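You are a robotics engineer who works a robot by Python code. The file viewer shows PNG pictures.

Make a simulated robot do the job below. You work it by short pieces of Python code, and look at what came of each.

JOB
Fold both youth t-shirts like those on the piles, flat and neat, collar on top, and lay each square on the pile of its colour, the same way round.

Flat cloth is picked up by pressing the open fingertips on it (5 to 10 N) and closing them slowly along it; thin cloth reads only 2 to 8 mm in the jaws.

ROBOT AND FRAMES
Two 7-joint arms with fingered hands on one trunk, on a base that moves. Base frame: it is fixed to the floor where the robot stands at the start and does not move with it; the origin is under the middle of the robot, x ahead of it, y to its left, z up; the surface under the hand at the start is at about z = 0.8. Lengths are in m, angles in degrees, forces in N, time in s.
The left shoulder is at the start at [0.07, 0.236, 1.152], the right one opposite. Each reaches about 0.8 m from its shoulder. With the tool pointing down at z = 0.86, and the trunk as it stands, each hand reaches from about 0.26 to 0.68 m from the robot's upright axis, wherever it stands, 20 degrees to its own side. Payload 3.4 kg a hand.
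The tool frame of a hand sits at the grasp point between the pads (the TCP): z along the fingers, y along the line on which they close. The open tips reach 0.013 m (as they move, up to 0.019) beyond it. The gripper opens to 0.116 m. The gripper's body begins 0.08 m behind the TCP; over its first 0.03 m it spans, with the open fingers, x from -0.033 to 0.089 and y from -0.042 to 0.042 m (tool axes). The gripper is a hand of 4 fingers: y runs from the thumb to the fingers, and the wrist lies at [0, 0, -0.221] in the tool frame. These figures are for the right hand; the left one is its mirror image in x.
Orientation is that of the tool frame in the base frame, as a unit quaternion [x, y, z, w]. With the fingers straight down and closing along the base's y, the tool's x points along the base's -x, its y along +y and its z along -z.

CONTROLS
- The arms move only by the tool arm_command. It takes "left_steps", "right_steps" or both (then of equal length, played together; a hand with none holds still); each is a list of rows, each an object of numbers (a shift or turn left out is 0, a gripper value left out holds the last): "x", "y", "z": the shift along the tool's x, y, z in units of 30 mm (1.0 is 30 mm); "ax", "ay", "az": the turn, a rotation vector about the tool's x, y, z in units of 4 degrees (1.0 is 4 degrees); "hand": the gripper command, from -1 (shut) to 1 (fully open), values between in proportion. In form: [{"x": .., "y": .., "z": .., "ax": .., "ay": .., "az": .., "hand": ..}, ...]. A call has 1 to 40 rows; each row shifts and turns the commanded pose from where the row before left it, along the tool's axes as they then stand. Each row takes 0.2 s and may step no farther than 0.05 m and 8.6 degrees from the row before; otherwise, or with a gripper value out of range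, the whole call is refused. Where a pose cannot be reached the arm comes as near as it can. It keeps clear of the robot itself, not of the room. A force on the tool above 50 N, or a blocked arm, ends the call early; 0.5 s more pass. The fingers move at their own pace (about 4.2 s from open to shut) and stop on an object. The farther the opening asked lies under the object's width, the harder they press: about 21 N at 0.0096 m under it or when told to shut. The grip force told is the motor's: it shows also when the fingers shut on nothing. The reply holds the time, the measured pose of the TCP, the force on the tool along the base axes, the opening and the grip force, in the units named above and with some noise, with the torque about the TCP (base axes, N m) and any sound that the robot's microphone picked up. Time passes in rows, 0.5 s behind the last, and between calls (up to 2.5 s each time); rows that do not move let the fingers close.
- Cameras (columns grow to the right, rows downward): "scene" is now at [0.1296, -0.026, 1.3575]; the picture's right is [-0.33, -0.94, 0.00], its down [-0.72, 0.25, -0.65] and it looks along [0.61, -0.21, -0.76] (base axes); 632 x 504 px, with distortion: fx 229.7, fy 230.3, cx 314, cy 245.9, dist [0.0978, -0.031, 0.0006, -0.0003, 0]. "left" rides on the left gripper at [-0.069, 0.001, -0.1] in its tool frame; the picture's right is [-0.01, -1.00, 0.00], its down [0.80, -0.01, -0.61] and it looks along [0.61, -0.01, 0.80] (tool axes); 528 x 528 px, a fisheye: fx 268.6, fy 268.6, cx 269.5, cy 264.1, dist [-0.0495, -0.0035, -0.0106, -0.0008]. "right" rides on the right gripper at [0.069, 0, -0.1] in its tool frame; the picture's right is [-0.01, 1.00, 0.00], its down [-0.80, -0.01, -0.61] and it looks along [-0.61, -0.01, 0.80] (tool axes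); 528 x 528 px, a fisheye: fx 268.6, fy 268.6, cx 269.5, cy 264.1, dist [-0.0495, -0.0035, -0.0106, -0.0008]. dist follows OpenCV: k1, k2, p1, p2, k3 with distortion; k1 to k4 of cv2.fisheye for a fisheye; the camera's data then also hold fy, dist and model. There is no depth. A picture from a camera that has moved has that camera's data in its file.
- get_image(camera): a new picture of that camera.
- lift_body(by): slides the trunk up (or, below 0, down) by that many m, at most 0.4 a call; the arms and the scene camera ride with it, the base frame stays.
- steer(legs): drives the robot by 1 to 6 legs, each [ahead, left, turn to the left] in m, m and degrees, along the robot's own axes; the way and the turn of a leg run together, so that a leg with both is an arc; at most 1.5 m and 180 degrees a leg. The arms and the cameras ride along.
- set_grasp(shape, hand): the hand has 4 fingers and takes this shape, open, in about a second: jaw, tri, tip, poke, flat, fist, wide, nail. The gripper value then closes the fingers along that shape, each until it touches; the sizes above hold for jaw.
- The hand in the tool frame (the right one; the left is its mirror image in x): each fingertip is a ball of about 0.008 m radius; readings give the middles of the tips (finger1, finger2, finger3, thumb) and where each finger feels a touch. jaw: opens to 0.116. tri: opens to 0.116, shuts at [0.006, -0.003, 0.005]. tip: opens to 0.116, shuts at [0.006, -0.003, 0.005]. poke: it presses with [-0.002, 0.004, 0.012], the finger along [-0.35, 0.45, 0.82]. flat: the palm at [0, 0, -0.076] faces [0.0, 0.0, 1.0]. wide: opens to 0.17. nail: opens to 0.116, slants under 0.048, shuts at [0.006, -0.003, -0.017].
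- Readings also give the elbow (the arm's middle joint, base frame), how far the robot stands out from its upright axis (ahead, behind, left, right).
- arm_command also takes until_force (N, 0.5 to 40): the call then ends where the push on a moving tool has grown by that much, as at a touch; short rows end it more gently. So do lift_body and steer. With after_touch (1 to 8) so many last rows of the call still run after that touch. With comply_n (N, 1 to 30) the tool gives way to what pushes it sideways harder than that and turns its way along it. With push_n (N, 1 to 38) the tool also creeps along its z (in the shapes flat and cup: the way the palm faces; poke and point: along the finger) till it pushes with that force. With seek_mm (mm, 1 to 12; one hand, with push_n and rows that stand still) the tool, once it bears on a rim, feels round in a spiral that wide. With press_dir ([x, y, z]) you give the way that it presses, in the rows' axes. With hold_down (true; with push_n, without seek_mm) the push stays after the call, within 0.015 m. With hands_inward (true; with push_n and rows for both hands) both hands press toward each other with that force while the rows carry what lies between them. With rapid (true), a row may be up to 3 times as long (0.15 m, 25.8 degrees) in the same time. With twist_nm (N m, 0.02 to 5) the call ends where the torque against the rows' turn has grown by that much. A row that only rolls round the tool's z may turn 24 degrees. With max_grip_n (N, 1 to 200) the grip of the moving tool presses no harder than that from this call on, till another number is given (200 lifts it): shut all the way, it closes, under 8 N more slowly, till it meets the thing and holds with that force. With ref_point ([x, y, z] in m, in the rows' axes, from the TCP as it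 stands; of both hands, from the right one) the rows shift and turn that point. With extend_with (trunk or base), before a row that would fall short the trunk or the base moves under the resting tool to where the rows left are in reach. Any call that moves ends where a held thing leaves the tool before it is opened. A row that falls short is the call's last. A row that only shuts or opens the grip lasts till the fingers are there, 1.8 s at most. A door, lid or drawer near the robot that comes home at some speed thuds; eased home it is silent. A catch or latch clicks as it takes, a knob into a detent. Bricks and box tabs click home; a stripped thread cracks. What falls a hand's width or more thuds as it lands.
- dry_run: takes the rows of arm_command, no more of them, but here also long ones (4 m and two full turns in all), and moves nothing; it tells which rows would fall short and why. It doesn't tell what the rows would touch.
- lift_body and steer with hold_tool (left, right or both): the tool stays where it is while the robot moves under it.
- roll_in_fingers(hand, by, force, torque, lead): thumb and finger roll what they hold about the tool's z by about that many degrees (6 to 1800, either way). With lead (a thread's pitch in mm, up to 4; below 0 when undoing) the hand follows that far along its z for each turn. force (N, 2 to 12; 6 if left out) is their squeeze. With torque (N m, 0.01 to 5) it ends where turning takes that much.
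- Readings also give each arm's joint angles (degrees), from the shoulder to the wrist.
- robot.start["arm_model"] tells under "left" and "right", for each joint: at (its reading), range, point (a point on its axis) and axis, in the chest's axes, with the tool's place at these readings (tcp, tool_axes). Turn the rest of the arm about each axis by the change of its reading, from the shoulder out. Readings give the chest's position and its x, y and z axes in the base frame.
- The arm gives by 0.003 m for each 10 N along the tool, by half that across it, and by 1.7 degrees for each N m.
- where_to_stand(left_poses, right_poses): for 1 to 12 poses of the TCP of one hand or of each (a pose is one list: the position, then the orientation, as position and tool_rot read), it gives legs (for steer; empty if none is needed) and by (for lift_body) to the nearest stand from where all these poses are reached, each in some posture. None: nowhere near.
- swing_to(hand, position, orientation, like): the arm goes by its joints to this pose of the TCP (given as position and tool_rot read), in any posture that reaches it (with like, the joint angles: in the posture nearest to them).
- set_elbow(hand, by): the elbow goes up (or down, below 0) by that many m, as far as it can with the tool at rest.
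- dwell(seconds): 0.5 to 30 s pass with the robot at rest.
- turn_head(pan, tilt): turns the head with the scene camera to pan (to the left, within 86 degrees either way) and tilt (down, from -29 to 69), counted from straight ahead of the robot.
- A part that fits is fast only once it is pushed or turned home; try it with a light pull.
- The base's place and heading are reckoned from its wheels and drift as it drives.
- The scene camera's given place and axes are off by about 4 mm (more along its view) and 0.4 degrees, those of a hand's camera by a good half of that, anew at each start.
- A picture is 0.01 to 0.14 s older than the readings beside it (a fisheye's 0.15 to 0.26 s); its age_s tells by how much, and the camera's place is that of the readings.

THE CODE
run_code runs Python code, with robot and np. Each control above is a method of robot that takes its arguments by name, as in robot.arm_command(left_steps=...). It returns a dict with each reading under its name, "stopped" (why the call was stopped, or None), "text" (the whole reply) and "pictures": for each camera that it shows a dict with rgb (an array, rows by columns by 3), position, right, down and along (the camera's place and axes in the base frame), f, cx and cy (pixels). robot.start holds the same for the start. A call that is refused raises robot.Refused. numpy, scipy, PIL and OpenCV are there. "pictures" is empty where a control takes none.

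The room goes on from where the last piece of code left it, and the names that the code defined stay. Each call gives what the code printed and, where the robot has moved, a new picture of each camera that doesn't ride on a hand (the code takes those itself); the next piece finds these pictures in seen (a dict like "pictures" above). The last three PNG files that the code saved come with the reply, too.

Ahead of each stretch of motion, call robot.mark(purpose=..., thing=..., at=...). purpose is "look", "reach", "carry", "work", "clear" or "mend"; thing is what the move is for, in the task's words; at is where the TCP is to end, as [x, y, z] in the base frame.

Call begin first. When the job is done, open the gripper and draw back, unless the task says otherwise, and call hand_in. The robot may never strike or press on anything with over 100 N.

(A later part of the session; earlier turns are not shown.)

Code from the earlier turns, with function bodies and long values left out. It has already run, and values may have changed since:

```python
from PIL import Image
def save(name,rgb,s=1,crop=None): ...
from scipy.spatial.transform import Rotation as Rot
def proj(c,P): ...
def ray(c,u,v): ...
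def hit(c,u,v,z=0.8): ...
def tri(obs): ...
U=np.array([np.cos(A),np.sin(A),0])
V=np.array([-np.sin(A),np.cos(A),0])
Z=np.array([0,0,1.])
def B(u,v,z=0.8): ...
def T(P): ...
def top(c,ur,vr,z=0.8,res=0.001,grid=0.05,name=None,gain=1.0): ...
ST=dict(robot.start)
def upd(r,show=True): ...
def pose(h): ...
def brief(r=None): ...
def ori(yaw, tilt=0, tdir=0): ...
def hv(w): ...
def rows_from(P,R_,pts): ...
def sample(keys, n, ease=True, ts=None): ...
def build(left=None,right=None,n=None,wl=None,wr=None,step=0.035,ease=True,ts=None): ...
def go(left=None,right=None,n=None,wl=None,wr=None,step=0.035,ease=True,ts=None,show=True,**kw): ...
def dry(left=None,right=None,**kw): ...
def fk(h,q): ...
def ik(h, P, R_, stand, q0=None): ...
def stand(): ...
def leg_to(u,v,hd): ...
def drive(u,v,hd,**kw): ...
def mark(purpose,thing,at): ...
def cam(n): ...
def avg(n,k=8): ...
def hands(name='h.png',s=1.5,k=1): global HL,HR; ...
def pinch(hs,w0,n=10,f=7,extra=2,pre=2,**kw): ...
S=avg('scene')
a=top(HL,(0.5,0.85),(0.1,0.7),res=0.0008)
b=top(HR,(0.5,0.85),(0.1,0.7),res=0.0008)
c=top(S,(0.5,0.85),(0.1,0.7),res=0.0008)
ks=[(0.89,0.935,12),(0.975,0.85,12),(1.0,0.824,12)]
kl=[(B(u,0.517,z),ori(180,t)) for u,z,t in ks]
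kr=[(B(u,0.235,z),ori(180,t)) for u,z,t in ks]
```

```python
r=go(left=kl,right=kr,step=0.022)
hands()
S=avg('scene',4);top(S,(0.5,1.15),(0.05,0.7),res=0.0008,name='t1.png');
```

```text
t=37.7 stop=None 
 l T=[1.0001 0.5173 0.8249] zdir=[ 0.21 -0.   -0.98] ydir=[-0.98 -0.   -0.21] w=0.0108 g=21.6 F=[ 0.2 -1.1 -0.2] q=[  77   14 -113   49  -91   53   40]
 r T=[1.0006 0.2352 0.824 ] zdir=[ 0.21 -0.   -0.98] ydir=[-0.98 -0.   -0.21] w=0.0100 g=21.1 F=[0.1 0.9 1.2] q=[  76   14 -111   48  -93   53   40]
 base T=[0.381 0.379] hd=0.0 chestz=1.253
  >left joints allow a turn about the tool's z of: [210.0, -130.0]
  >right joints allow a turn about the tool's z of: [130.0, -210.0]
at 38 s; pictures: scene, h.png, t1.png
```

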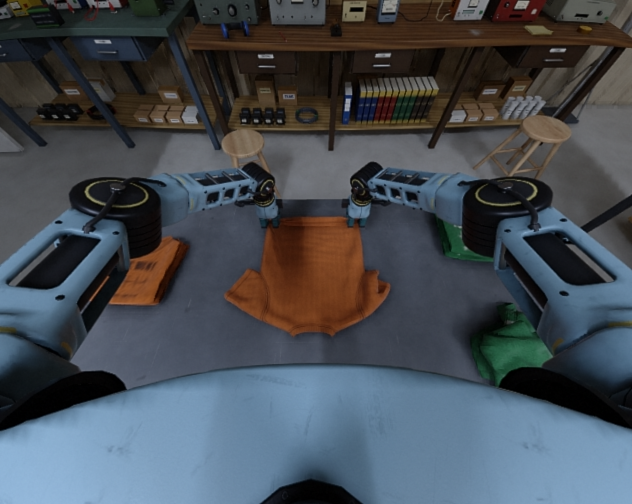

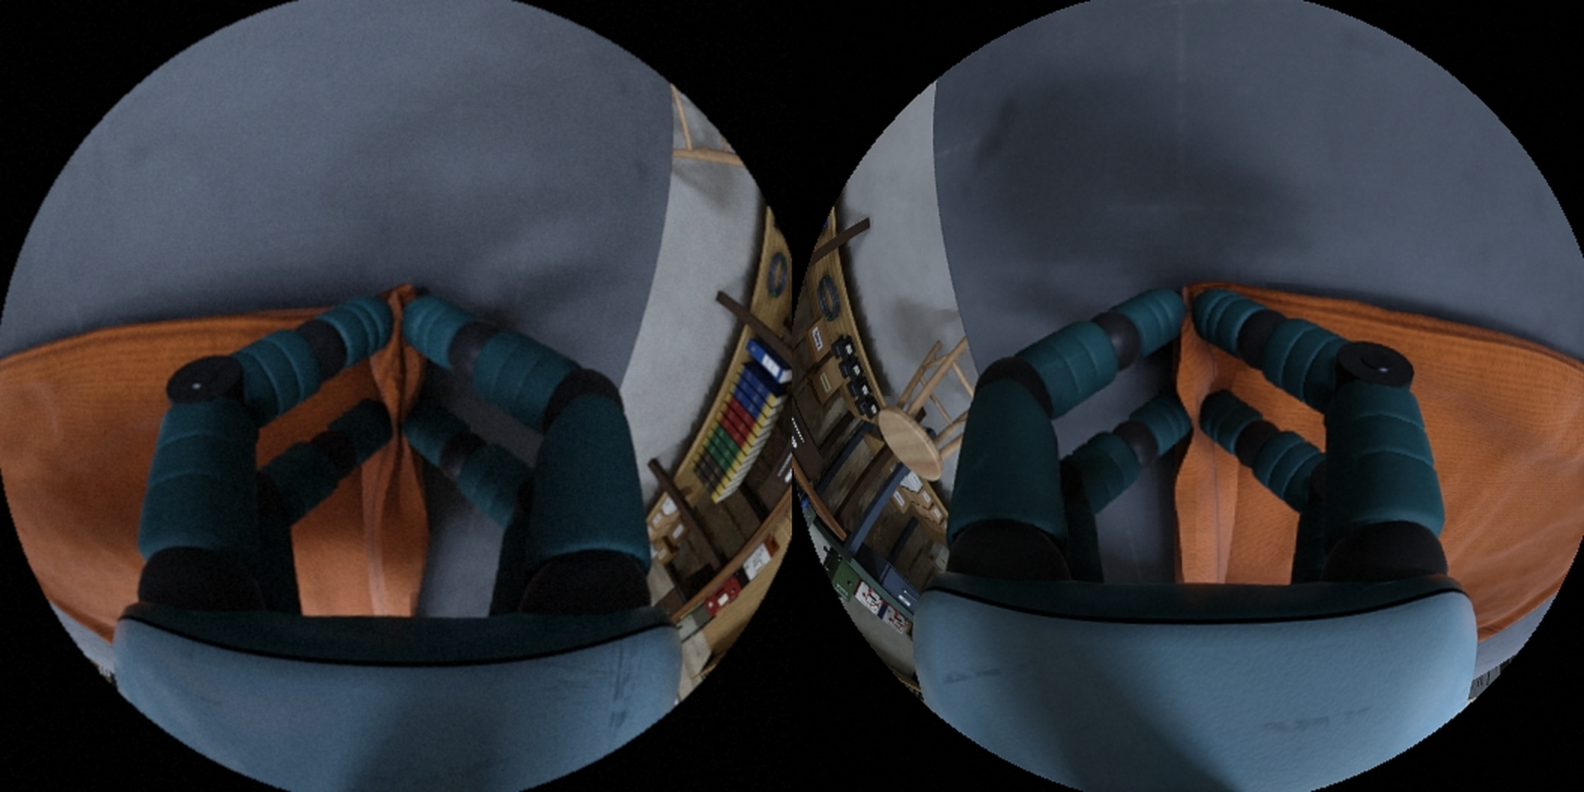

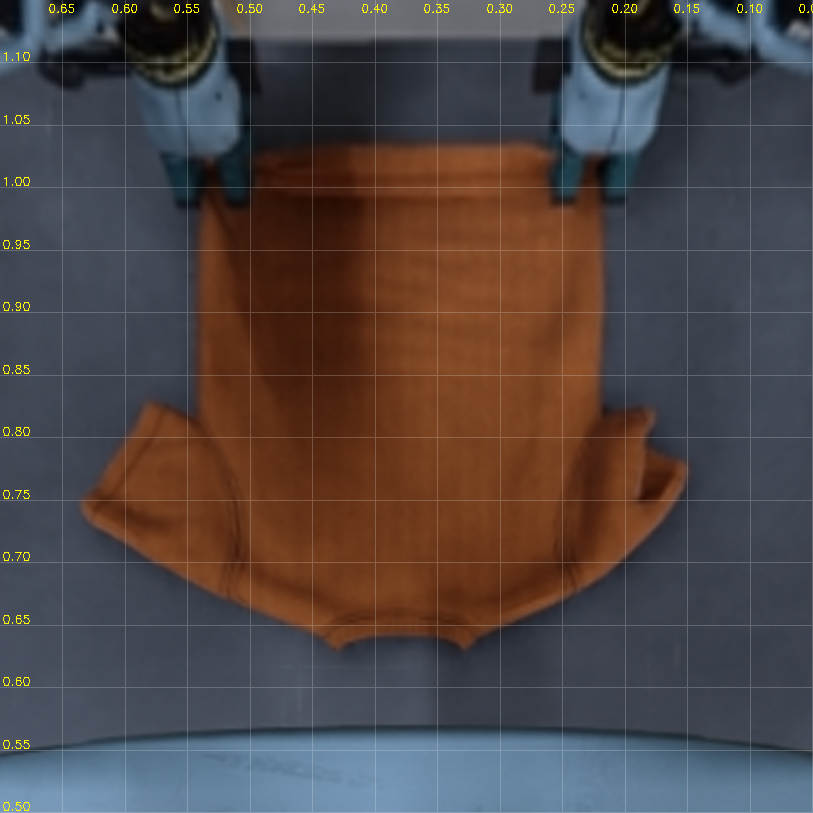

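```python
mark('clear','orange t-shirt hem',B(1.03,0.517,0.83))
kl=[(B(1.022,0.517,0.829),ori(180,18))];kr=[(B(1.022,0.235,0.829),ori(180,18))]
r=go(left=kl,right=kr,n=7,wl=0.04,wr=0.04,ease=False)
hands()
S=avg('scene',4);top(S,(0.5,1.15),(0.05,0.7),res=0.0008,name='t1.png');
```

```text
t=39.5 stop=None 
 l T=[1.0218 0.5166 0.8287] zdir=[ 0.31 -0.   -0.95] ydir=[-0.95 -0.   -0.31] w=0.0402 g=0.0 F=[ 0.  -0.9  0.3] q=[  77   14 -114   49  -96   47   44]
 r T=[1.0214 0.2352 0.8288] zdir=[ 0.31  0.01 -0.95] ydir=[-0.95  0.   -0.31] w=0.0400 g=0.0 F=[ 0.6 -0.3  0.5] q=[  77   14 -112   49  -97   48   44]
 base T=[0.381 0.379] hd=0.0 chestz=1.253
  >left joints allow a turn about the tool's z of: [210.0, -130.0]
  >right joints allow a turn about the tool's z of: [130.0, -210.0]
at 39 s; pictures: scene, h.png, t1.png
```

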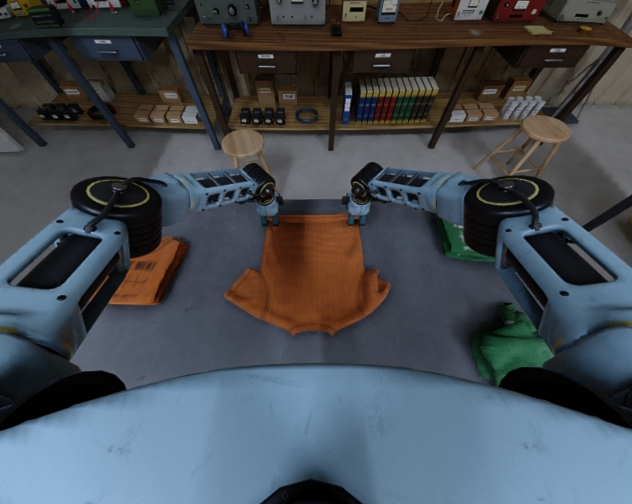

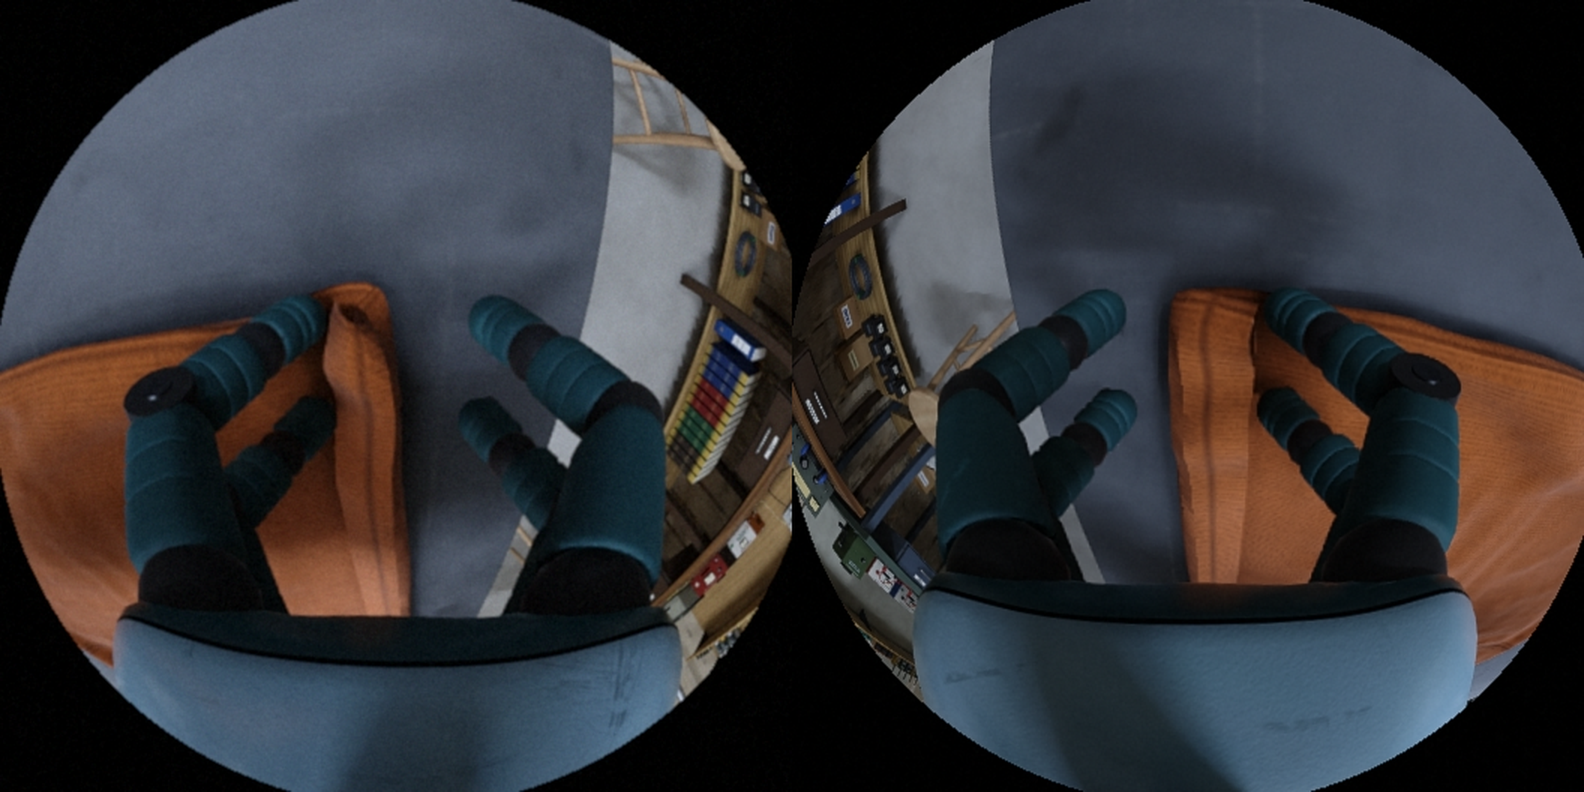

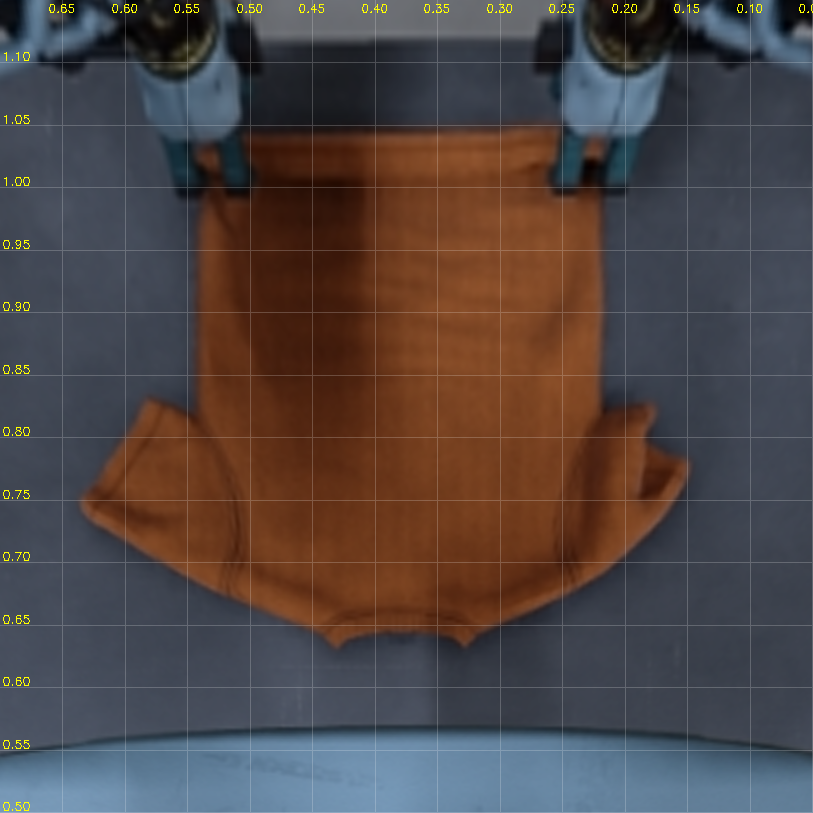

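```python
def tipat(P,R_,y,x=0): return (P-R_.apply([x,y,0.005]),R_)
mark('work','orange t-shirt hem (stroke it flat)',B(1.085,0.517,0.835))
ks=[(1.0,0.8148,20),(1.03,0.8152,29),(1.062,0.8148,38)]
kl=[tipat(B(u,0.517,z),ori(180,t),0.028) for u,z,t in ks];kr=[tipat(B(u,0.235,z),ori(180,t),0.028) for u,z,t in ks]
d=dry(left=kl,right=kr,n=10,ease=False)
if 'every row' in d['text']:
    r=go(left=kl,right=kr,n=10,ease=False,until_force=8)
    hands()
    S=avg('scene',4);top(S,(0.5,1.15),(0.05,0.7),res=0.0008,name='t1.png');
```

```text
10 rows: every row is in reach
left fingertips at the last pose, as now bent (base frame): [[1.181, 0.145, 0.815], [1.168, 0.109, 0.815], [1.209, 0.094, 0.85], [1.222, 0.13, 0.85]]
right fingertips at the last pose, as now bent (base frame): [[1.072, -0.157, 0.815], [1.084, -0.121, 0.815], [1.127, -0.136, 0.85], [1.114, -0.172, 0.85]]
t=43.1 stop=None 
 l T=[1.0814 0.5172 0.8362] zdir=[ 0.62  0.   -0.79] ydir=[-0.79  0.01 -0.62] w=0.0402 g=0.0 F=[ 0.2 -2.5  0. ] q=[  76   11 -121   46 -120   31   67]
 r T=[1.0813 0.235  0.8364] zdir=[ 0.62 -0.   -0.79] ydir=[-0.79 -0.   -0.62] w=0.0397 g=0.1 F=[-0.   0.4  1.6] q=[  75   12 -119   46 -121   32   67]
 base T=[0.381 0.379] hd=0.0 chestz=1.253
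  >left joints allow a turn about the tool's z of: [240.0, -140.0]
  >right joints allow a turn about the tool's z of: [130.0, -240.0]
at 43 s; pictures: scene, h.png, t1.png
```

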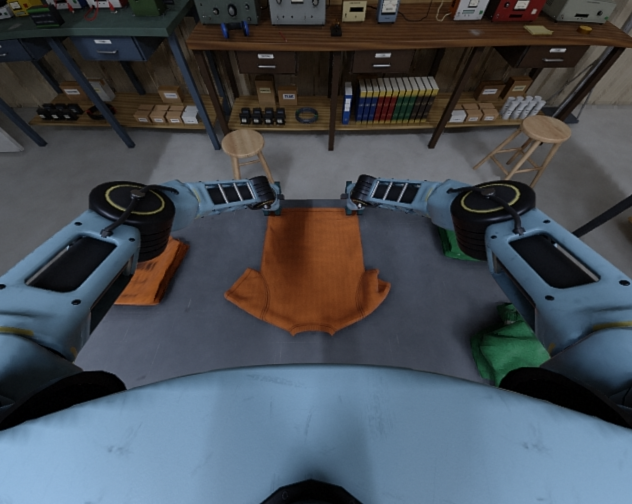

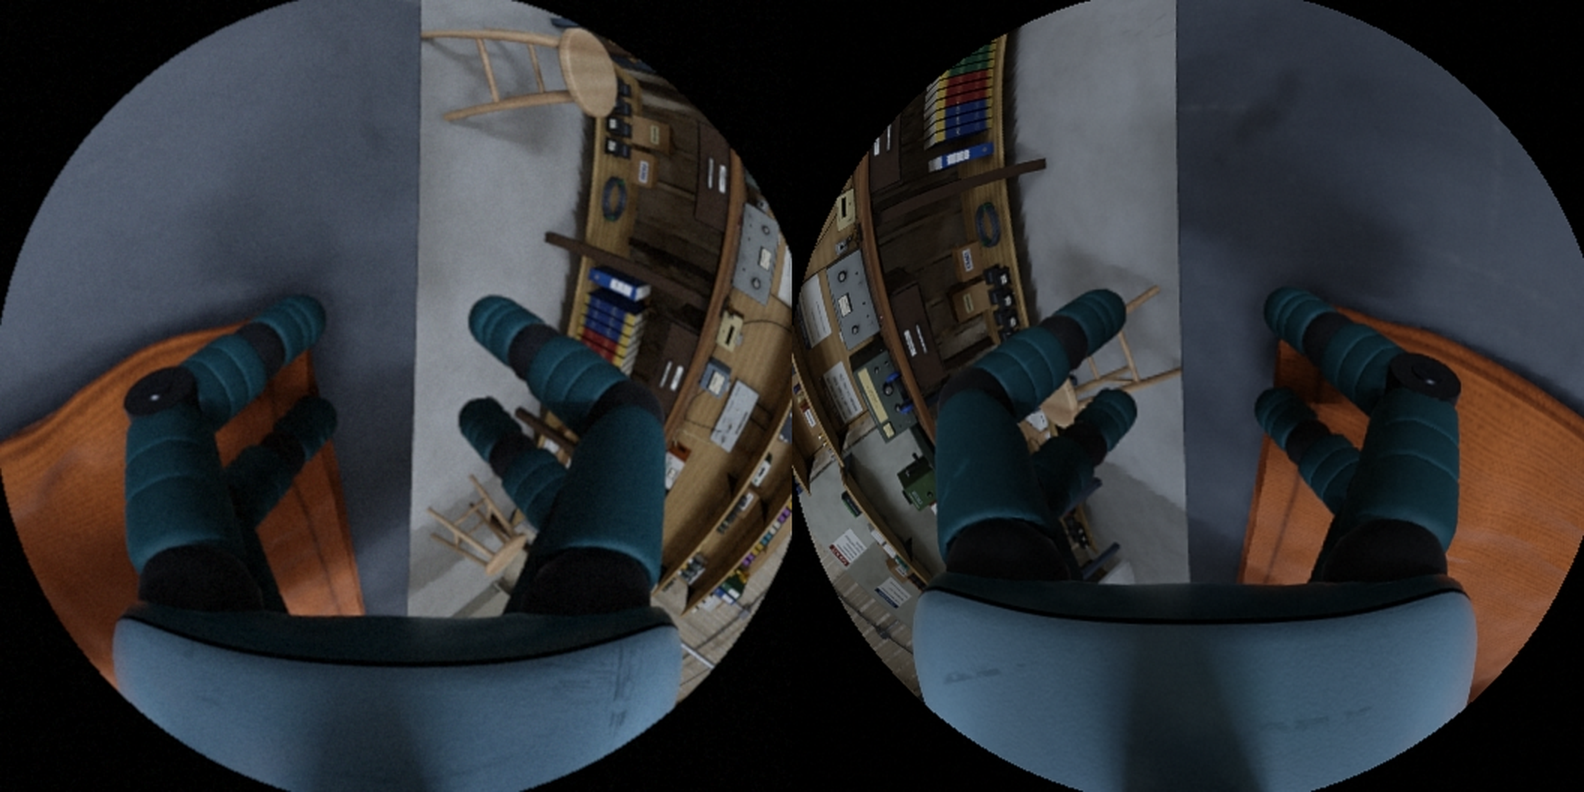

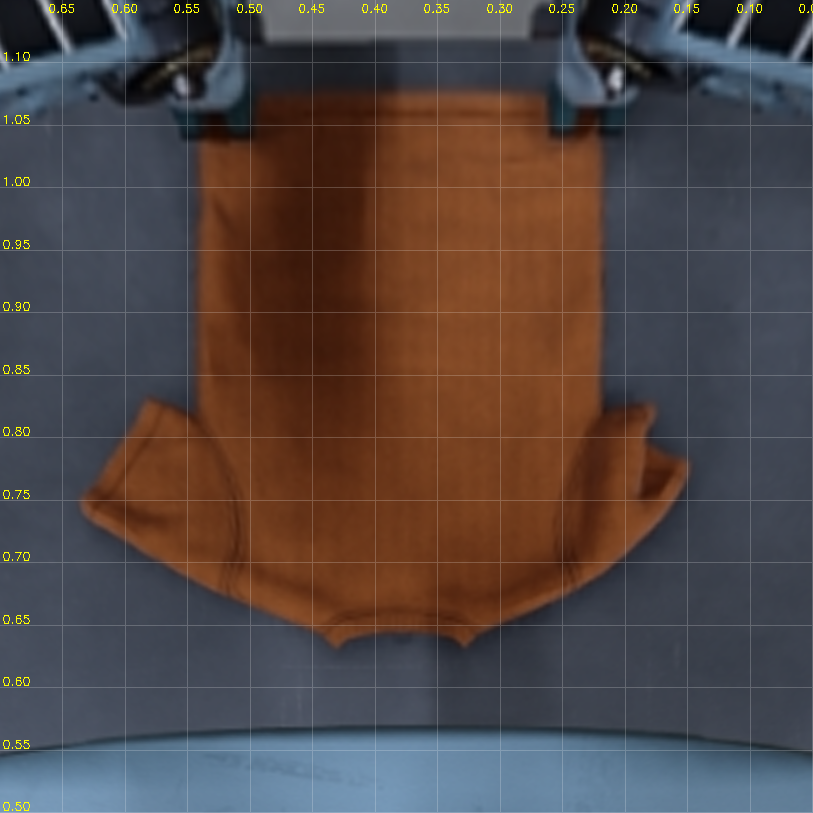

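```python
def segd(a,b,c,d):
    s=np.linspace(0,1,12)[:,None];P=a+(b-a)*s;Q=c+(d-c)*s
    return np.linalg.norm(P[:,None]-Q[None],axis=2).min()
def armd(ql,qr):
    pl,_,a=fk('left',ql);pr,_,b=fk('right',qr)
    sa=[(a[1],a[3]),(a[3],a[5]),(a[5],pl)];sb=[(b[1],b[3]),(b[3],b[5]),(b[5],pr)]
    return min(segd(*x,*y) for x in sa for y in sb)
def test(st,L,R_,ql=None,qr=None,pr=True):
    worst=0;dm=9;em=999
    for l,r_ in zip(L,R_):
        ql,e1=ik('left',l[0],l[1],st,ql);qr,e2=ik('right',r_[0],r_[1],st,qr);d=armd(ql,qr)
        worst=max(worst,e1,e2);dm=min(dm,d);em=min(em,ql[3],qr[3])
        if pr: print(np.round(ql),round(e1,1),np.round(qr),round(e2,1),round(d,3))
    return round(worst,1),round(dm,3),round(em)
Lk=[(B(0.752,0.593,0.814),ori(238)),(B(0.752,0.46,0.90),ori(270,15,90)),(B(0.745,0.365,0.825),ori(302)),(B(0.785,0.30,0.825),ori(302,8,302))]
Rk=[(B(1.035,0.514,0.814),ori(270)),(B(1.035,0.46,0.86),ori(270,15,90)),(B(1.035,0.441,0.825),ori(270)),(B(1.035,0.37,0.825),ori(270,8,270))]
q0l=[100,35,-115,80,-90,70,80];q0r=[100,35,-115,80,-90,70,0]
for hd,u0 in[(30,0.385),(40,0.365),(50,0.345)]:
  for v0 in(0.32,0.38,0.44):
    for cz in(1.152,1.253):
        print(hd,u0,v0,cz,test((u0,v0,hd,cz),Lk,Rk,q0l,q0r,False))
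```

```text
30 0.385 0.32 1.152 (np.float64(23.9), np.float64(0.07), 4)
30 0.385 0.32 1.253 (np.float64(40.2), np.float64(0.107), 4)
30 0.385 0.38 1.152 (np.float64(40.4), np.float64(0.185), 25)
30 0.385 0.38 1.253 (np.float64(37.8), np.float64(0.102), 4)
30 0.385 0.44 1.152 (np.float64(75.4), np.float64(0.2), 51)
30 0.385 0.44 1.253 (np.float64(71.9), np.float64(0.211), 24)
40 0.365 0.32 1.152 (np.float64(42.6), np.float64(0.094), 4)
40 0.365 0.32 1.253 (np.float64(48.2), np.float64(0.114), 4)
40 0.365 0.38 1.152 (np.float64(75.0), np.float64(0.214), 46)
40 0.365 0.38 1.253 (np.float64(76.7), np.float64(0.126), 4)
40 0.365 0.44 1.152 (np.float64(108.7), np.float64(0.212), 61)
40 0.365 0.44 1.253 (np.float64(107.7), np.float64(0.229), 44)
50 0.345 0.32 1.152 (np.float64(87.2), np.float64(0.224), 39)
50 0.345 0.32 1.253 (np.float64(91.0), np.float64(0.158), 4)
50 0.345 0.38 1.152 (np.float64(115.6), np.float64(0.219), 50)
50 0.345 0.38 1.253 (np.float64(116.4), np.float64(0.242), 37)
50 0.345 0.44 1.152 (np.float64(145.6), np.float64(0.2), 59)
50 0.345 0.44 1.253 (np.float64(143.7), np.float64(0.226), 51)
at 43 s; pictures: none, as the robot has not moved
```

```python
Lk=[(B(0.752,0.593,0.814),ori(238)),(B(0.752,0.46,0.90),ori(270,0,90)),(B(0.745,0.365,0.825),ori(302,15,302)),(B(0.785,0.30,0.835),ori(302,35,302))]
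Rk=[(B(1.035,0.514,0.814),ori(270)),(B(1.035,0.46,0.86),ori(270,10,90)),(B(1.035,0.441,0.825),ori(270)),(B(1.035,0.37,0.825),ori(270,8,270))]
for hd,u0 in[(25,0.39),(30,0.385),(35,0.375),(40,0.365)]:
  for v0 in(0.37,0.41,0.45):
    for cz in(1.152,):
        print(hd,u0,v0,cz,test((u0,v0,hd,cz),Lk,Rk,q0l,q0r,False))
print(test((0.385,0.40,30,1.152),Lk,Rk,q0l,q0r))
```

```text
25 0.39 0.37 1.152 (np.float64(24.8), np.float64(0.132), 4)
25 0.39 0.41 1.152 (np.float64(33.3), np.float64(0.221), 23)
25 0.39 0.45 1.152 (np.float64(48.9), np.float64(0.224), 43)
30 0.385 0.37 1.152 (np.float64(35.1), np.float64(0.132), 4)
30 0.385 0.41 1.152 (np.float64(36.6), np.float64(0.232), 41)
30 0.385 0.45 1.152 (np.float64(17.9), np.float64(0.213), 53)
35 0.375 0.37 1.152 (np.float64(22.6), np.float64(0.233), 34)
35 0.375 0.41 1.152 (np.float64(8.9), np.float64(0.213), 49)
35 0.375 0.45 1.152 (np.float64(32.7), np.float64(0.219), 59)
40 0.365 0.37 1.152 (np.float64(3.9), np.float64(0.216), 43)
40 0.365 0.41 1.152 (np.float64(27.1), np.float64(0.222), 55)
40 0.365 0.45 1.152 (np.float64(50.9), np.float64(0.223), 63)
[  89.   11. -110.   91.  -91.   70.  109.] 0.0 [  83.   18. -107.   37.  -79.   74.  -41.] 0.0 0.254
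[  96.   -8. -101.   85.  -82.   79.  152.] 0.0 [  89.   41. -104.   65.  -78.   69.  -39.] 0.0 0.235
[ 107.  -21. -125.   83.  -53.   36.  170.] 32.7 [  88.   36. -108.   59.  -81.   72.  -38.] 0.0 0.231
[  96.  -21. -122.   77.  -62.   22.  170.] 29.5 [  90.   43. -112.   66.  -86.   77.  -37.] 0.0 0.243
(np.float64(32.7), np.float64(0.231), 37)
at 43 s; pictures: none, as the robot has not moved
```

```python
Lk=[(B(0.752,0.593,0.814),ori(58)),(B(0.752,0.46,0.90),ori(90,0,90)),(B(0.745,0.365,0.825),ori(122,12,302)),(B(0.785,0.30,0.835),ori(122,30,302))]
q0l=[100,35,-115,80,-90,70,-60]
for hd,u0 in[(20,0.40),(25,0.39),(30,0.385),(35,0.375)]:
  for v0 in(0.37,0.40,0.43):
    for cz in(1.152,):
        print(hd,u0,v0,cz,test((u0,v0,hd,cz),Lk,Rk,q0l,q0r,False))
print(test((0.385,0.385,30,1.152),Lk,Rk,q0l,q0r))
```

```text
20 0.4 0.37 1.152 (np.float64(21.0), np.float64(0.115), 4)
20 0.4 0.4 1.152 (np.float64(25.0), np.float64(0.104), 4)
20 0.4 0.43 1.152 (np.float64(0.0), np.float64(0.189), 17)
25 0.39 0.37 1.152 (np.float64(24.8), np.float64(0.112), 4)
25 0.39 0.4 1.152 (np.float64(32.4), np.float64(0.103), 4)
25 0.39 0.43 1.152 (np.float64(0.0), np.float64(0.191), 36)
30 0.385 0.37 1.152 (np.float64(35.1), np.float64(0.112), 4)
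30 0.385 0.4 1.152 (np.float64(0.0), np.float64(0.202), 37)
30 0.385 0.43 1.152 (np.float64(5.9), np.float64(0.191), 48)
35 0.375 0.37 1.152 (np.float64(0.0), np.float64(0.209), 34)
35 0.375 0.4 1.152 (np.float64(9.3), np.float64(0.199), 46)
35 0.375 0.43 1.152 (np.float64(27.3), np.float64(0.204), 54)
[  90.   13. -111.   92.  -91.   69.  -73.] 0.0 [  82.   12. -106.   29.  -78.   75.  -44.] 0.0 0.247
[  97.   -6. -102.   87.  -82.   78.  -29.] 0.0 [  89.   39. -103.   63.  -78.   70.  -38.] 0.0 0.236
[  87.  -15. -107.   85.  -95.   62.   13.] 0.0 [  87.   33. -107.   56.  -81.   73.  -38.] 0.0 0.207
[  81.  -17. -106.   80. -103.   46.   15.] 0.0 [  89.   40. -111.   64.  -85.   77.  -37.] 0.0 0.227
(np.float64(0.0), np.float64(0.207), 29)
at 43 s; pictures: none, as the robot has not moved
```

```python
def rel(pz,new,cur=None):
    cur=cur or stand();Rr=Rot.from_rotvec(Z*np.radians(cur[2]-new[2]))
    return (Rr.apply(pz[0]-B(new[0],new[1],new[3]))+B(cur[0],cur[1],cur[3]),Rr*pz[1])
new=(0.378,0.405,30,1.153)
tl=(B(0.752,0.593,0.865),ori(58));tr=(B(1.033,0.514,0.865),ori(270))
al,ar=rel(tl,new),rel(tr,new);print(T(al[0]),T(ar[0]))
kl=[(B(1.05,0.517,0.885),ori(170,30)),al];kr=[(B(1.05,0.235,0.885),ori(185,30)),ar]
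d=dry(left=kl,right=kr,step=0.045)
if 'every row' in d['text']:
    mark('reach','orange t-shirt left sleeve and hem corner',B(0.752,0.593,0.814))
    go(left=kl,right=kr,step=0.045,wl=0.032,wr=0.032)
    drive(*new[:3]);upd(robot.lift_body(by=-0.10))
    hands()
    S=avg('scene',4);top(S,(0.5,1.15),(0.05,0.7),res=0.0008,name='t1.png');
```

```text
[0.79920893 0.35435808 0.9649    ] [1.00306207 0.14544207 0.9649    ]
25 rows: every row is in reach
left fingertips at the last pose, as now bent (base frame): [[0.902, 0.048, 0.96], [0.896, 0.086, 0.96], [0.841, 0.078, 0.96], [0.846, 0.04, 0.96]]
right fingertips at the last pose, as now bent (base frame): [[0.983, -0.235, 0.96], [0.958, -0.206, 0.96], [1.001, -0.17, 0.96], [1.026, -0.199, 0.96]]
t=49.6 stop=None 
 l T=[0.7991 0.3546 0.9652] zdir=[-0. -0. -1.] ydir=[ 0.88  0.47 -0.  ] w=0.0321 g=0.1 F=[ 0.1  0.1 -0.1] q=[ 102    9 -114   95  -79   68  -71]
 r T=[1.0021 0.1451 0.9651] zdir=[ 0. -0. -1.] ydir=[-0.5  -0.86 -0.  ] w=0.0311 g=0.0 F=[ 0.9 -0.2  0.3] q=[  91   24 -108   49  -77   77  -36]
 base T=[0.381 0.379] hd=0.0 chestz=1.253
  >left joints allow a turn about the tool's z of: [100.0, -270.0]
  >right joints allow a turn about the tool's z of: [210.0, -130.0]
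t=51.9 stop=None 
 l T=[0.7508 0.5913 0.9653] zdir=[-0. -0. -1.] ydir=[ 0.53  0.85 -0.  ] w=0.0321 g=0.1 F=[-0.2 -0.2 -0.2] q=[ 102    9 -114   95  -79   68  -71]
 r T=[1.031  0.5107 0.9653] zdir=[ 0.  0. -1.] ydir=[-0.01 -1.   -0.  ] w=0.0311 g=0.1 F=[ 0.5 -0.3  0.8] q=[  91   24 -108   49  -77   77  -36]
 base T=[0.375 0.4  ] hd=29.5 chestz=1.253
t=53.7 stop=None 
 l T=[0.7503 0.5909 0.8661] zdir=[-0. -0. -1.] ydir=[ 0.53  0.85 -0.  ] w=0.0321 g=0.0 F=[ 0.2 -0.   0.4] q=[ 102    9 -114   95  -80   68  -71]
 r T=[1.0312 0.5106 0.8662] zdir=[ 0.  0. -1.] ydir=[-0.01 -1.   -0.  ] w=0.0311 g=0.0 F=[ 0.1 -0.6  0.5] q=[  90   24 -107   48  -78   77  -36]
 base T=[0.375 0.4  ] hd=29.5 chestz=1.155
at 54 s; pictures: scene, h.png, t1.png
```

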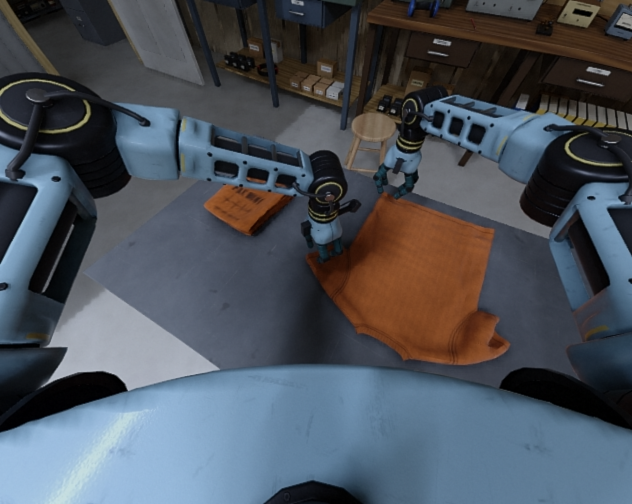

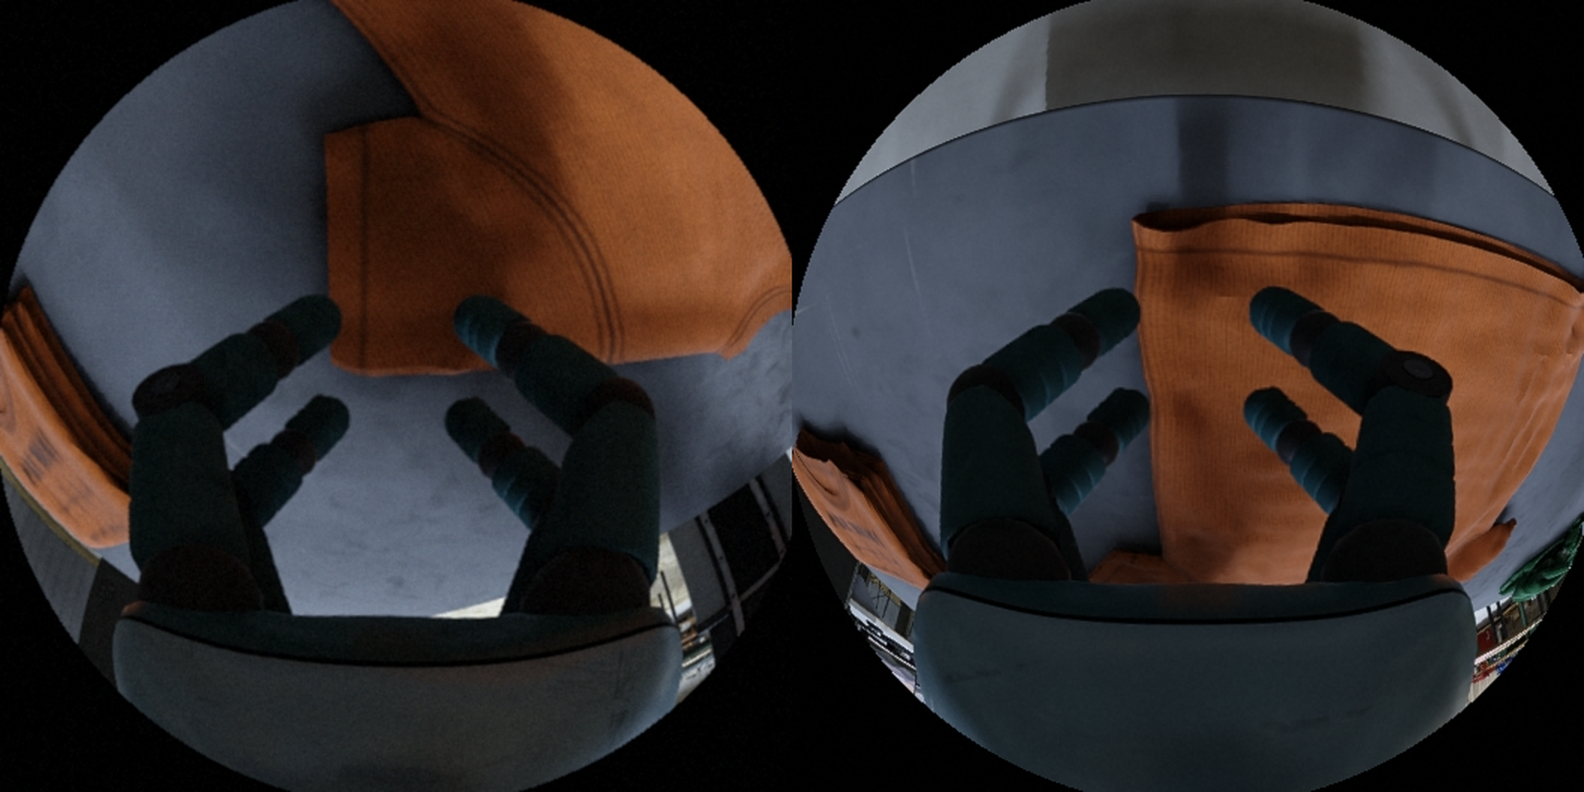

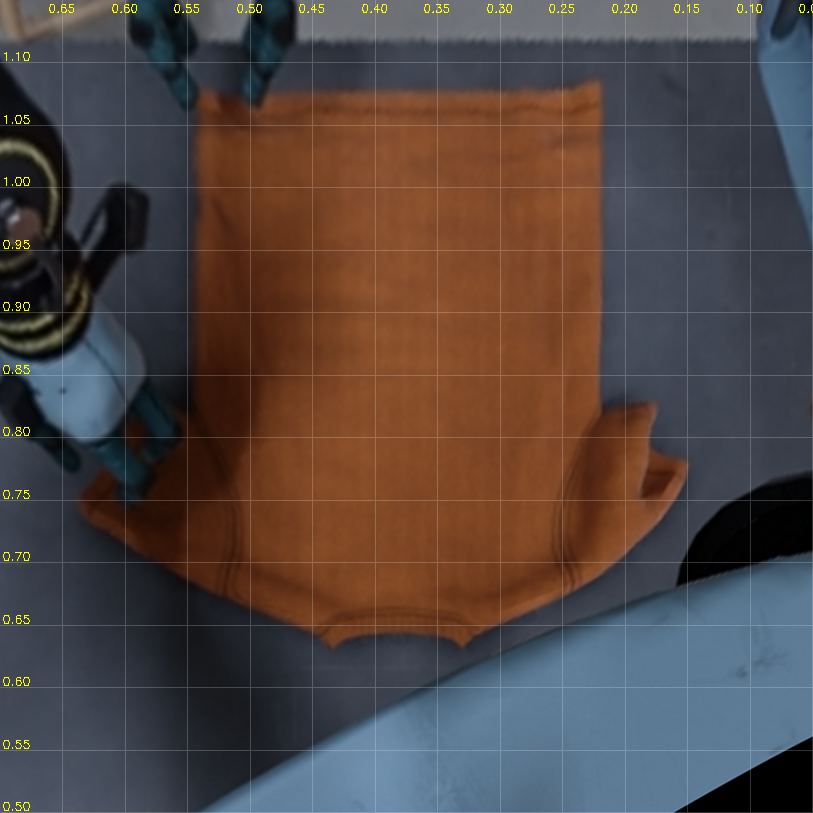

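```python
def hp(x,y,z=0.804,s=1.5):
    c=HL if x/s<528 else HR;u=x/s if x/s<528 else x/s-528
    return np.round(T(hit(c,u-0.17,y/s-0.17,z)),4)
print('cuff under',hp(326,134),'cuff tip',hp(331,366),'armpit',hp(420,117),'shoulder',hp(618,362),'neckL',hp(735,356))
print('hem corner',hp(1135,218),hp(1135,218,0.81),'side',hp(1140,330),hp(1160,540),'hem R',hp(1582,285))
a=top(HL,(0.6,0.95),(0.35,0.7),z=0.804,res=0.0005);b=top(HR,(0.76,1.11),(0.2,0.6),z=0.804,res=0.0005)
Image.fromarray(np.hstack([a[:700],b[:700]])).save('t1.png')
```

```text
cuff under [0.8292 0.5782 0.804 ] cuff tip [0.7389 0.6397 0.804 ] armpit [0.8153 0.5442 0.804 ] shoulder [0.6646 0.5101 0.804 ] neckL [0.6205 0.4195 0.804 ]
hem corner [1.0686 0.5351 0.804 ] [1.0698 0.5341 0.81  ] side [1.016 0.537 0.804] [0.8432 0.5417 0.804 ] hem R [1.0688 0.2464 0.804 ]
at 54 s; pictures: t1.png
```

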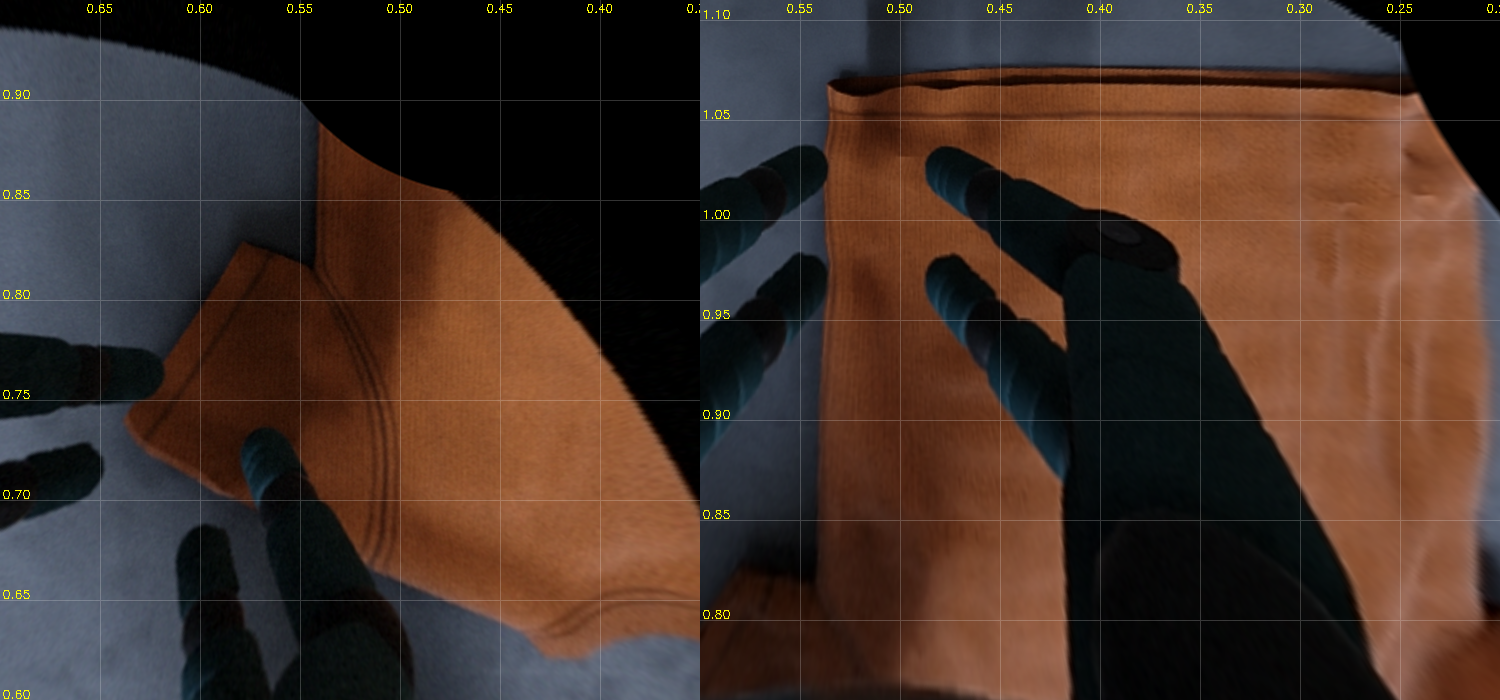

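```python
def touch(left=None,right=None,zlow=0.806,zmid=0.828,f=4,show=True):
    k={}
    for h,p_ in(('left',left),('right',right)):
        if p_ is not None:
            P,R_=p_;k[h]=[(np.r_[P[:2],zmid],R_),(np.r_[P[:2],zlow],R_)]
    return go(**k,step=0.008,ease=False,until_force=f,show=show)
def pinch2(dirs,w0,f=7,frac=0.5,**kw):
    # dirs: hand -> base direction in which the TCP moves while closing (toward the resting tips), or None
    ws=list(np.arange(w0-0.004,0.0119,-0.004));out={}
    for h,dv in dirs.items():
        dv=np.zeros(3) if dv is None else pose(h)[1].inv().apply(dv)
        def row(s,w): 
            d=dv*s*frac/0.03;return dict(x=float(d[0]),y=float(d[1]),z=0.0,hand=hv(w))
        rows=[row(0,w0)]*3;prev=w0
        for w in ws: rows+=[row((prev-w)/2,w),row((prev-w)/2,w)];prev=w
        rows+=[row((prev-0.002)/3,0)]*3+[row(0,0)]*2
        out[h+'_steps']=rows
    return upd(robot.arm_command(**out,push_n=f,**kw))
def dirv(a): return np.cos(np.radians(a))*U+np.sin(np.radians(a))*V
r=touch(left=(B(0.7555,0.593),ori(57)),right=(B(1.037,0.5115),ori(270)))
r=pinch2(dict(left=-dirv(57),right=-V),0.032)
print(ST['left_fingertips'],ST['right_fingertips'])
hands()
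```

```text
t=56.7 stop=stopped in row 8 (right hand): the force on the tool changed by as much as was asked; the commanded pose now lies on the row's line, as far along as the tool got 
 l T=[0.7557 0.594  0.8161] zdir=[ 0.  0. -1.] ydir=[0.54 0.84 0.  ] w=0.0321 g=0.1 F=[0.2 0.2 1. ] q=[  96    7 -117   90  -84   64  -72]
 r T=[1.0366 0.5119 0.8157] zdir=[ 0. -0. -1.] ydir=[-0. -1.  0.] w=0.0311 g=0.1 F=[ 0.7 -0.5  1.8] q=[  84   18 -107   38  -78   74  -42]
 base T=[0.375 0.4  ] hd=29.5 chestz=1.155
  >left joints allow a turn about the tool's z of: [90.0, -250.0]
  >right joints allow a turn about the tool's z of: [210.0, -130.0]
  >stopped in row 8 (right hand): the force on the tool changed by as much as was asked; the commanded pose now lies on the row's line, as far along as the tool got
t=60.4 stop=None 
 l T=[0.748  0.5816 0.8132] zdir=[ 0.  0. -1.] ydir=[0.54 0.84 0.  ] w=0.0113 g=21.0 F=[1.5 1.6 6.8] q=[  96    6 -117   91  -85   63  -70]
 r T=[1.0361 0.4974 0.8128] zdir=[-0.  0. -1.] ydir=[-0. -1. -0.] w=0.0130 g=21.3 F=[-0.6  2.1  6.9] q=[  84   22 -107   42  -79   73  -41]
 base T=[0.375 0.4  ] hd=29.5 chestz=1.156
  >left_mean force: [1.77, 1.04, 6.93]
  >right_mean force: [0.59, 2.0, 6.94]
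  >left joints allow a turn about the tool's z of: [100.0, -260.0]
  >right joints allow a turn about the tool's z of: [210.0, -130.0]
[[-0.0192, 0.0086, 0.002], [0.0185, 0.0094, 0.0027], [0.0194, -0.0063, 0.0023], [-0.0192, -0.009, 0.0026]] [[0.0186, 0.0062, 0.0016], [-0.0188, 0.008, 0.0016], [-0.0193, -0.0081, 0.0019], [0.0175, -0.0101, 0.0011]]
at 60 s; pictures: scene, h.png
```

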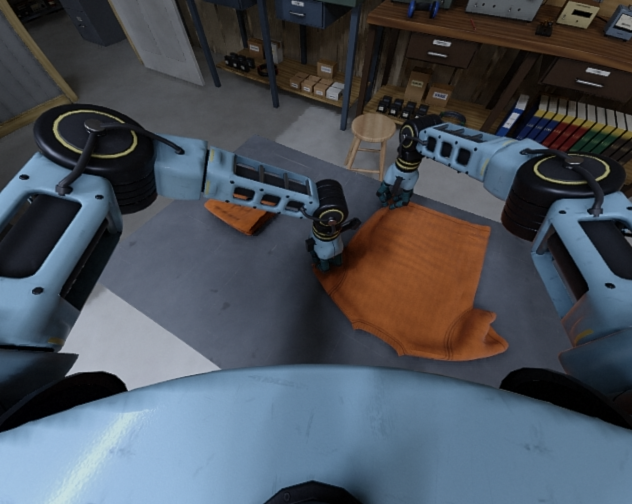

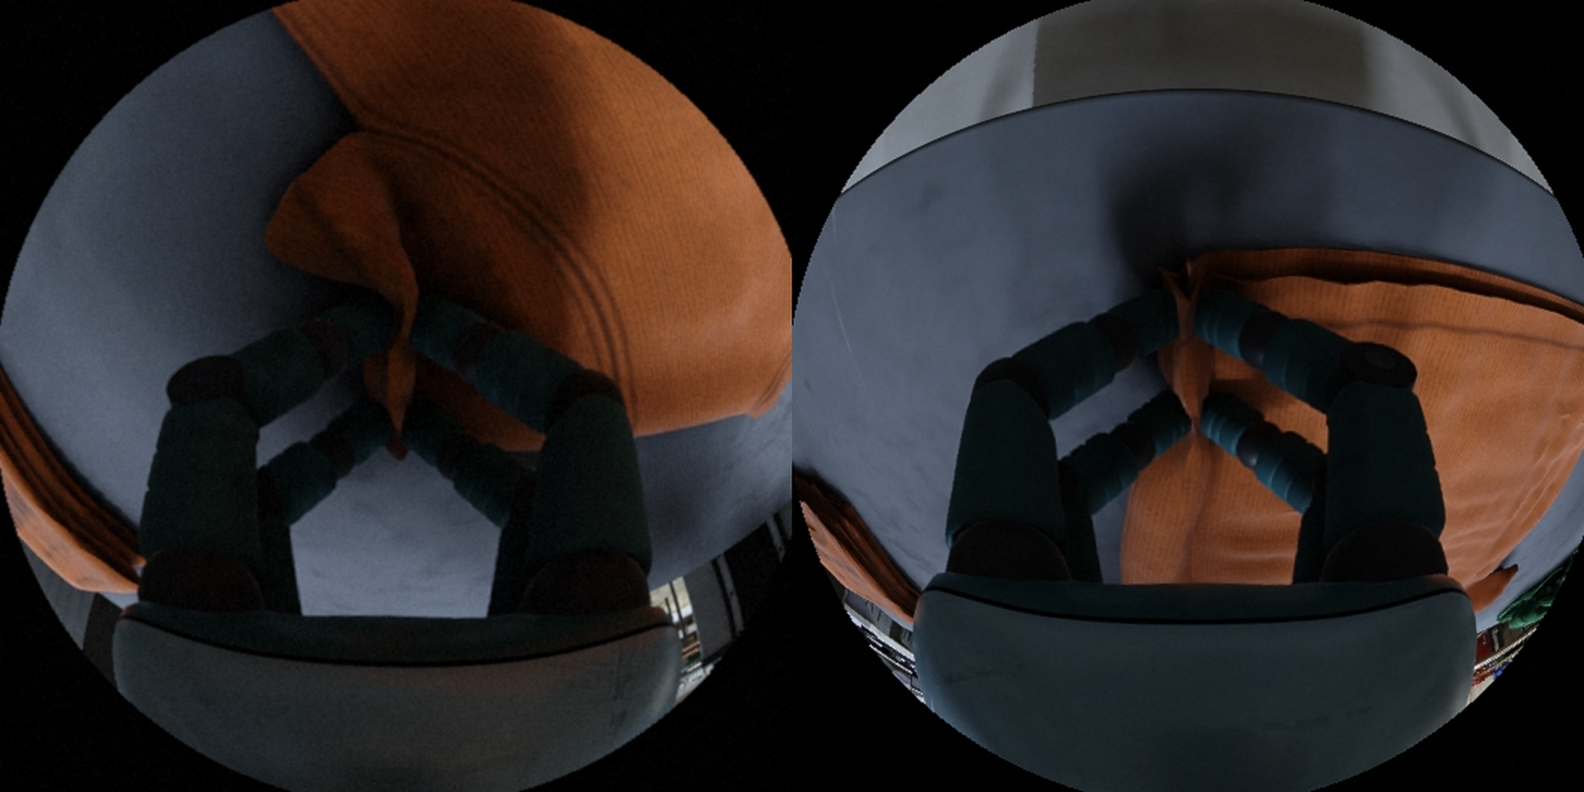

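```python
mark('work','orange t-shirt (fold the left side in)',B(0.742,0.356,0.826))
kl=[(B(0.748,0.555,0.868),ori(68)),(B(0.748,0.475,0.912),ori(88)),(B(0.746,0.395,0.885),ori(108,4,290)),(B(0.743,0.356,0.832),ori(123,10,303))]
kr=[(B(1.037,0.489,0.84),ori(270,4,90)),(B(1.037,0.462,0.858),ori(270,12,90)),(B(1.037,0.436,0.848),ori(270,10,90)),(B(1.037,0.438,0.829),ori(270,0,90))]
ts=[0,1,2,3,4]
d=dry(left=kl,right=kr,n=22,ts=ts)
if 'every row' in d['text']:
    go(left=kl,right=kr,n=22,ts=ts)
    hands()
    S=avg('scene',4);top(S,(0.5,1.15),(0.05,0.7),z=0.805,res=0.0008,name='t1.png');
```

```text
22 rows: every row is in reach
left fingertips at the last pose, as now bent (base frame): [[0.835, 0.094, 0.827], [0.798, 0.086, 0.826], [0.802, 0.071, 0.829], [0.839, 0.078, 0.83]]
right fingertips at the last pose, as now bent (base frame): [[1.14, 0.047, 0.824], [1.104, 0.058, 0.824], [1.109, 0.073, 0.824], [1.145, 0.063, 0.824]]
t=65.3 stop=None 
 l T=[0.7423 0.3546 0.83  ] zdir=[ 0.09 -0.15 -0.99] ydir=[-0.53  0.83 -0.17] w=0.0111 g=21.2 F=[0.  1.1 1. ] q=[  90  -23 -110   78  -89   61   14]
 r T=[1.0377 0.4365 0.8265] zdir=[ 0.01  0.   -1.  ] ydir=[-0. -1. -0.] w=0.0124 g=21.2 F=[-0.3 -0.3  0.9] q=[  87   37 -108   59  -82   72  -38]
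 base T=[0.375 0.4  ] hd=29.5 chestz=1.158
  >left joints allow a turn about the tool's z of: [180.0, -150.0]
  >right joints allow a turn about the tool's z of: [210.0, -130.0]
at 65 s; pictures: scene, h.png, t1.png
```

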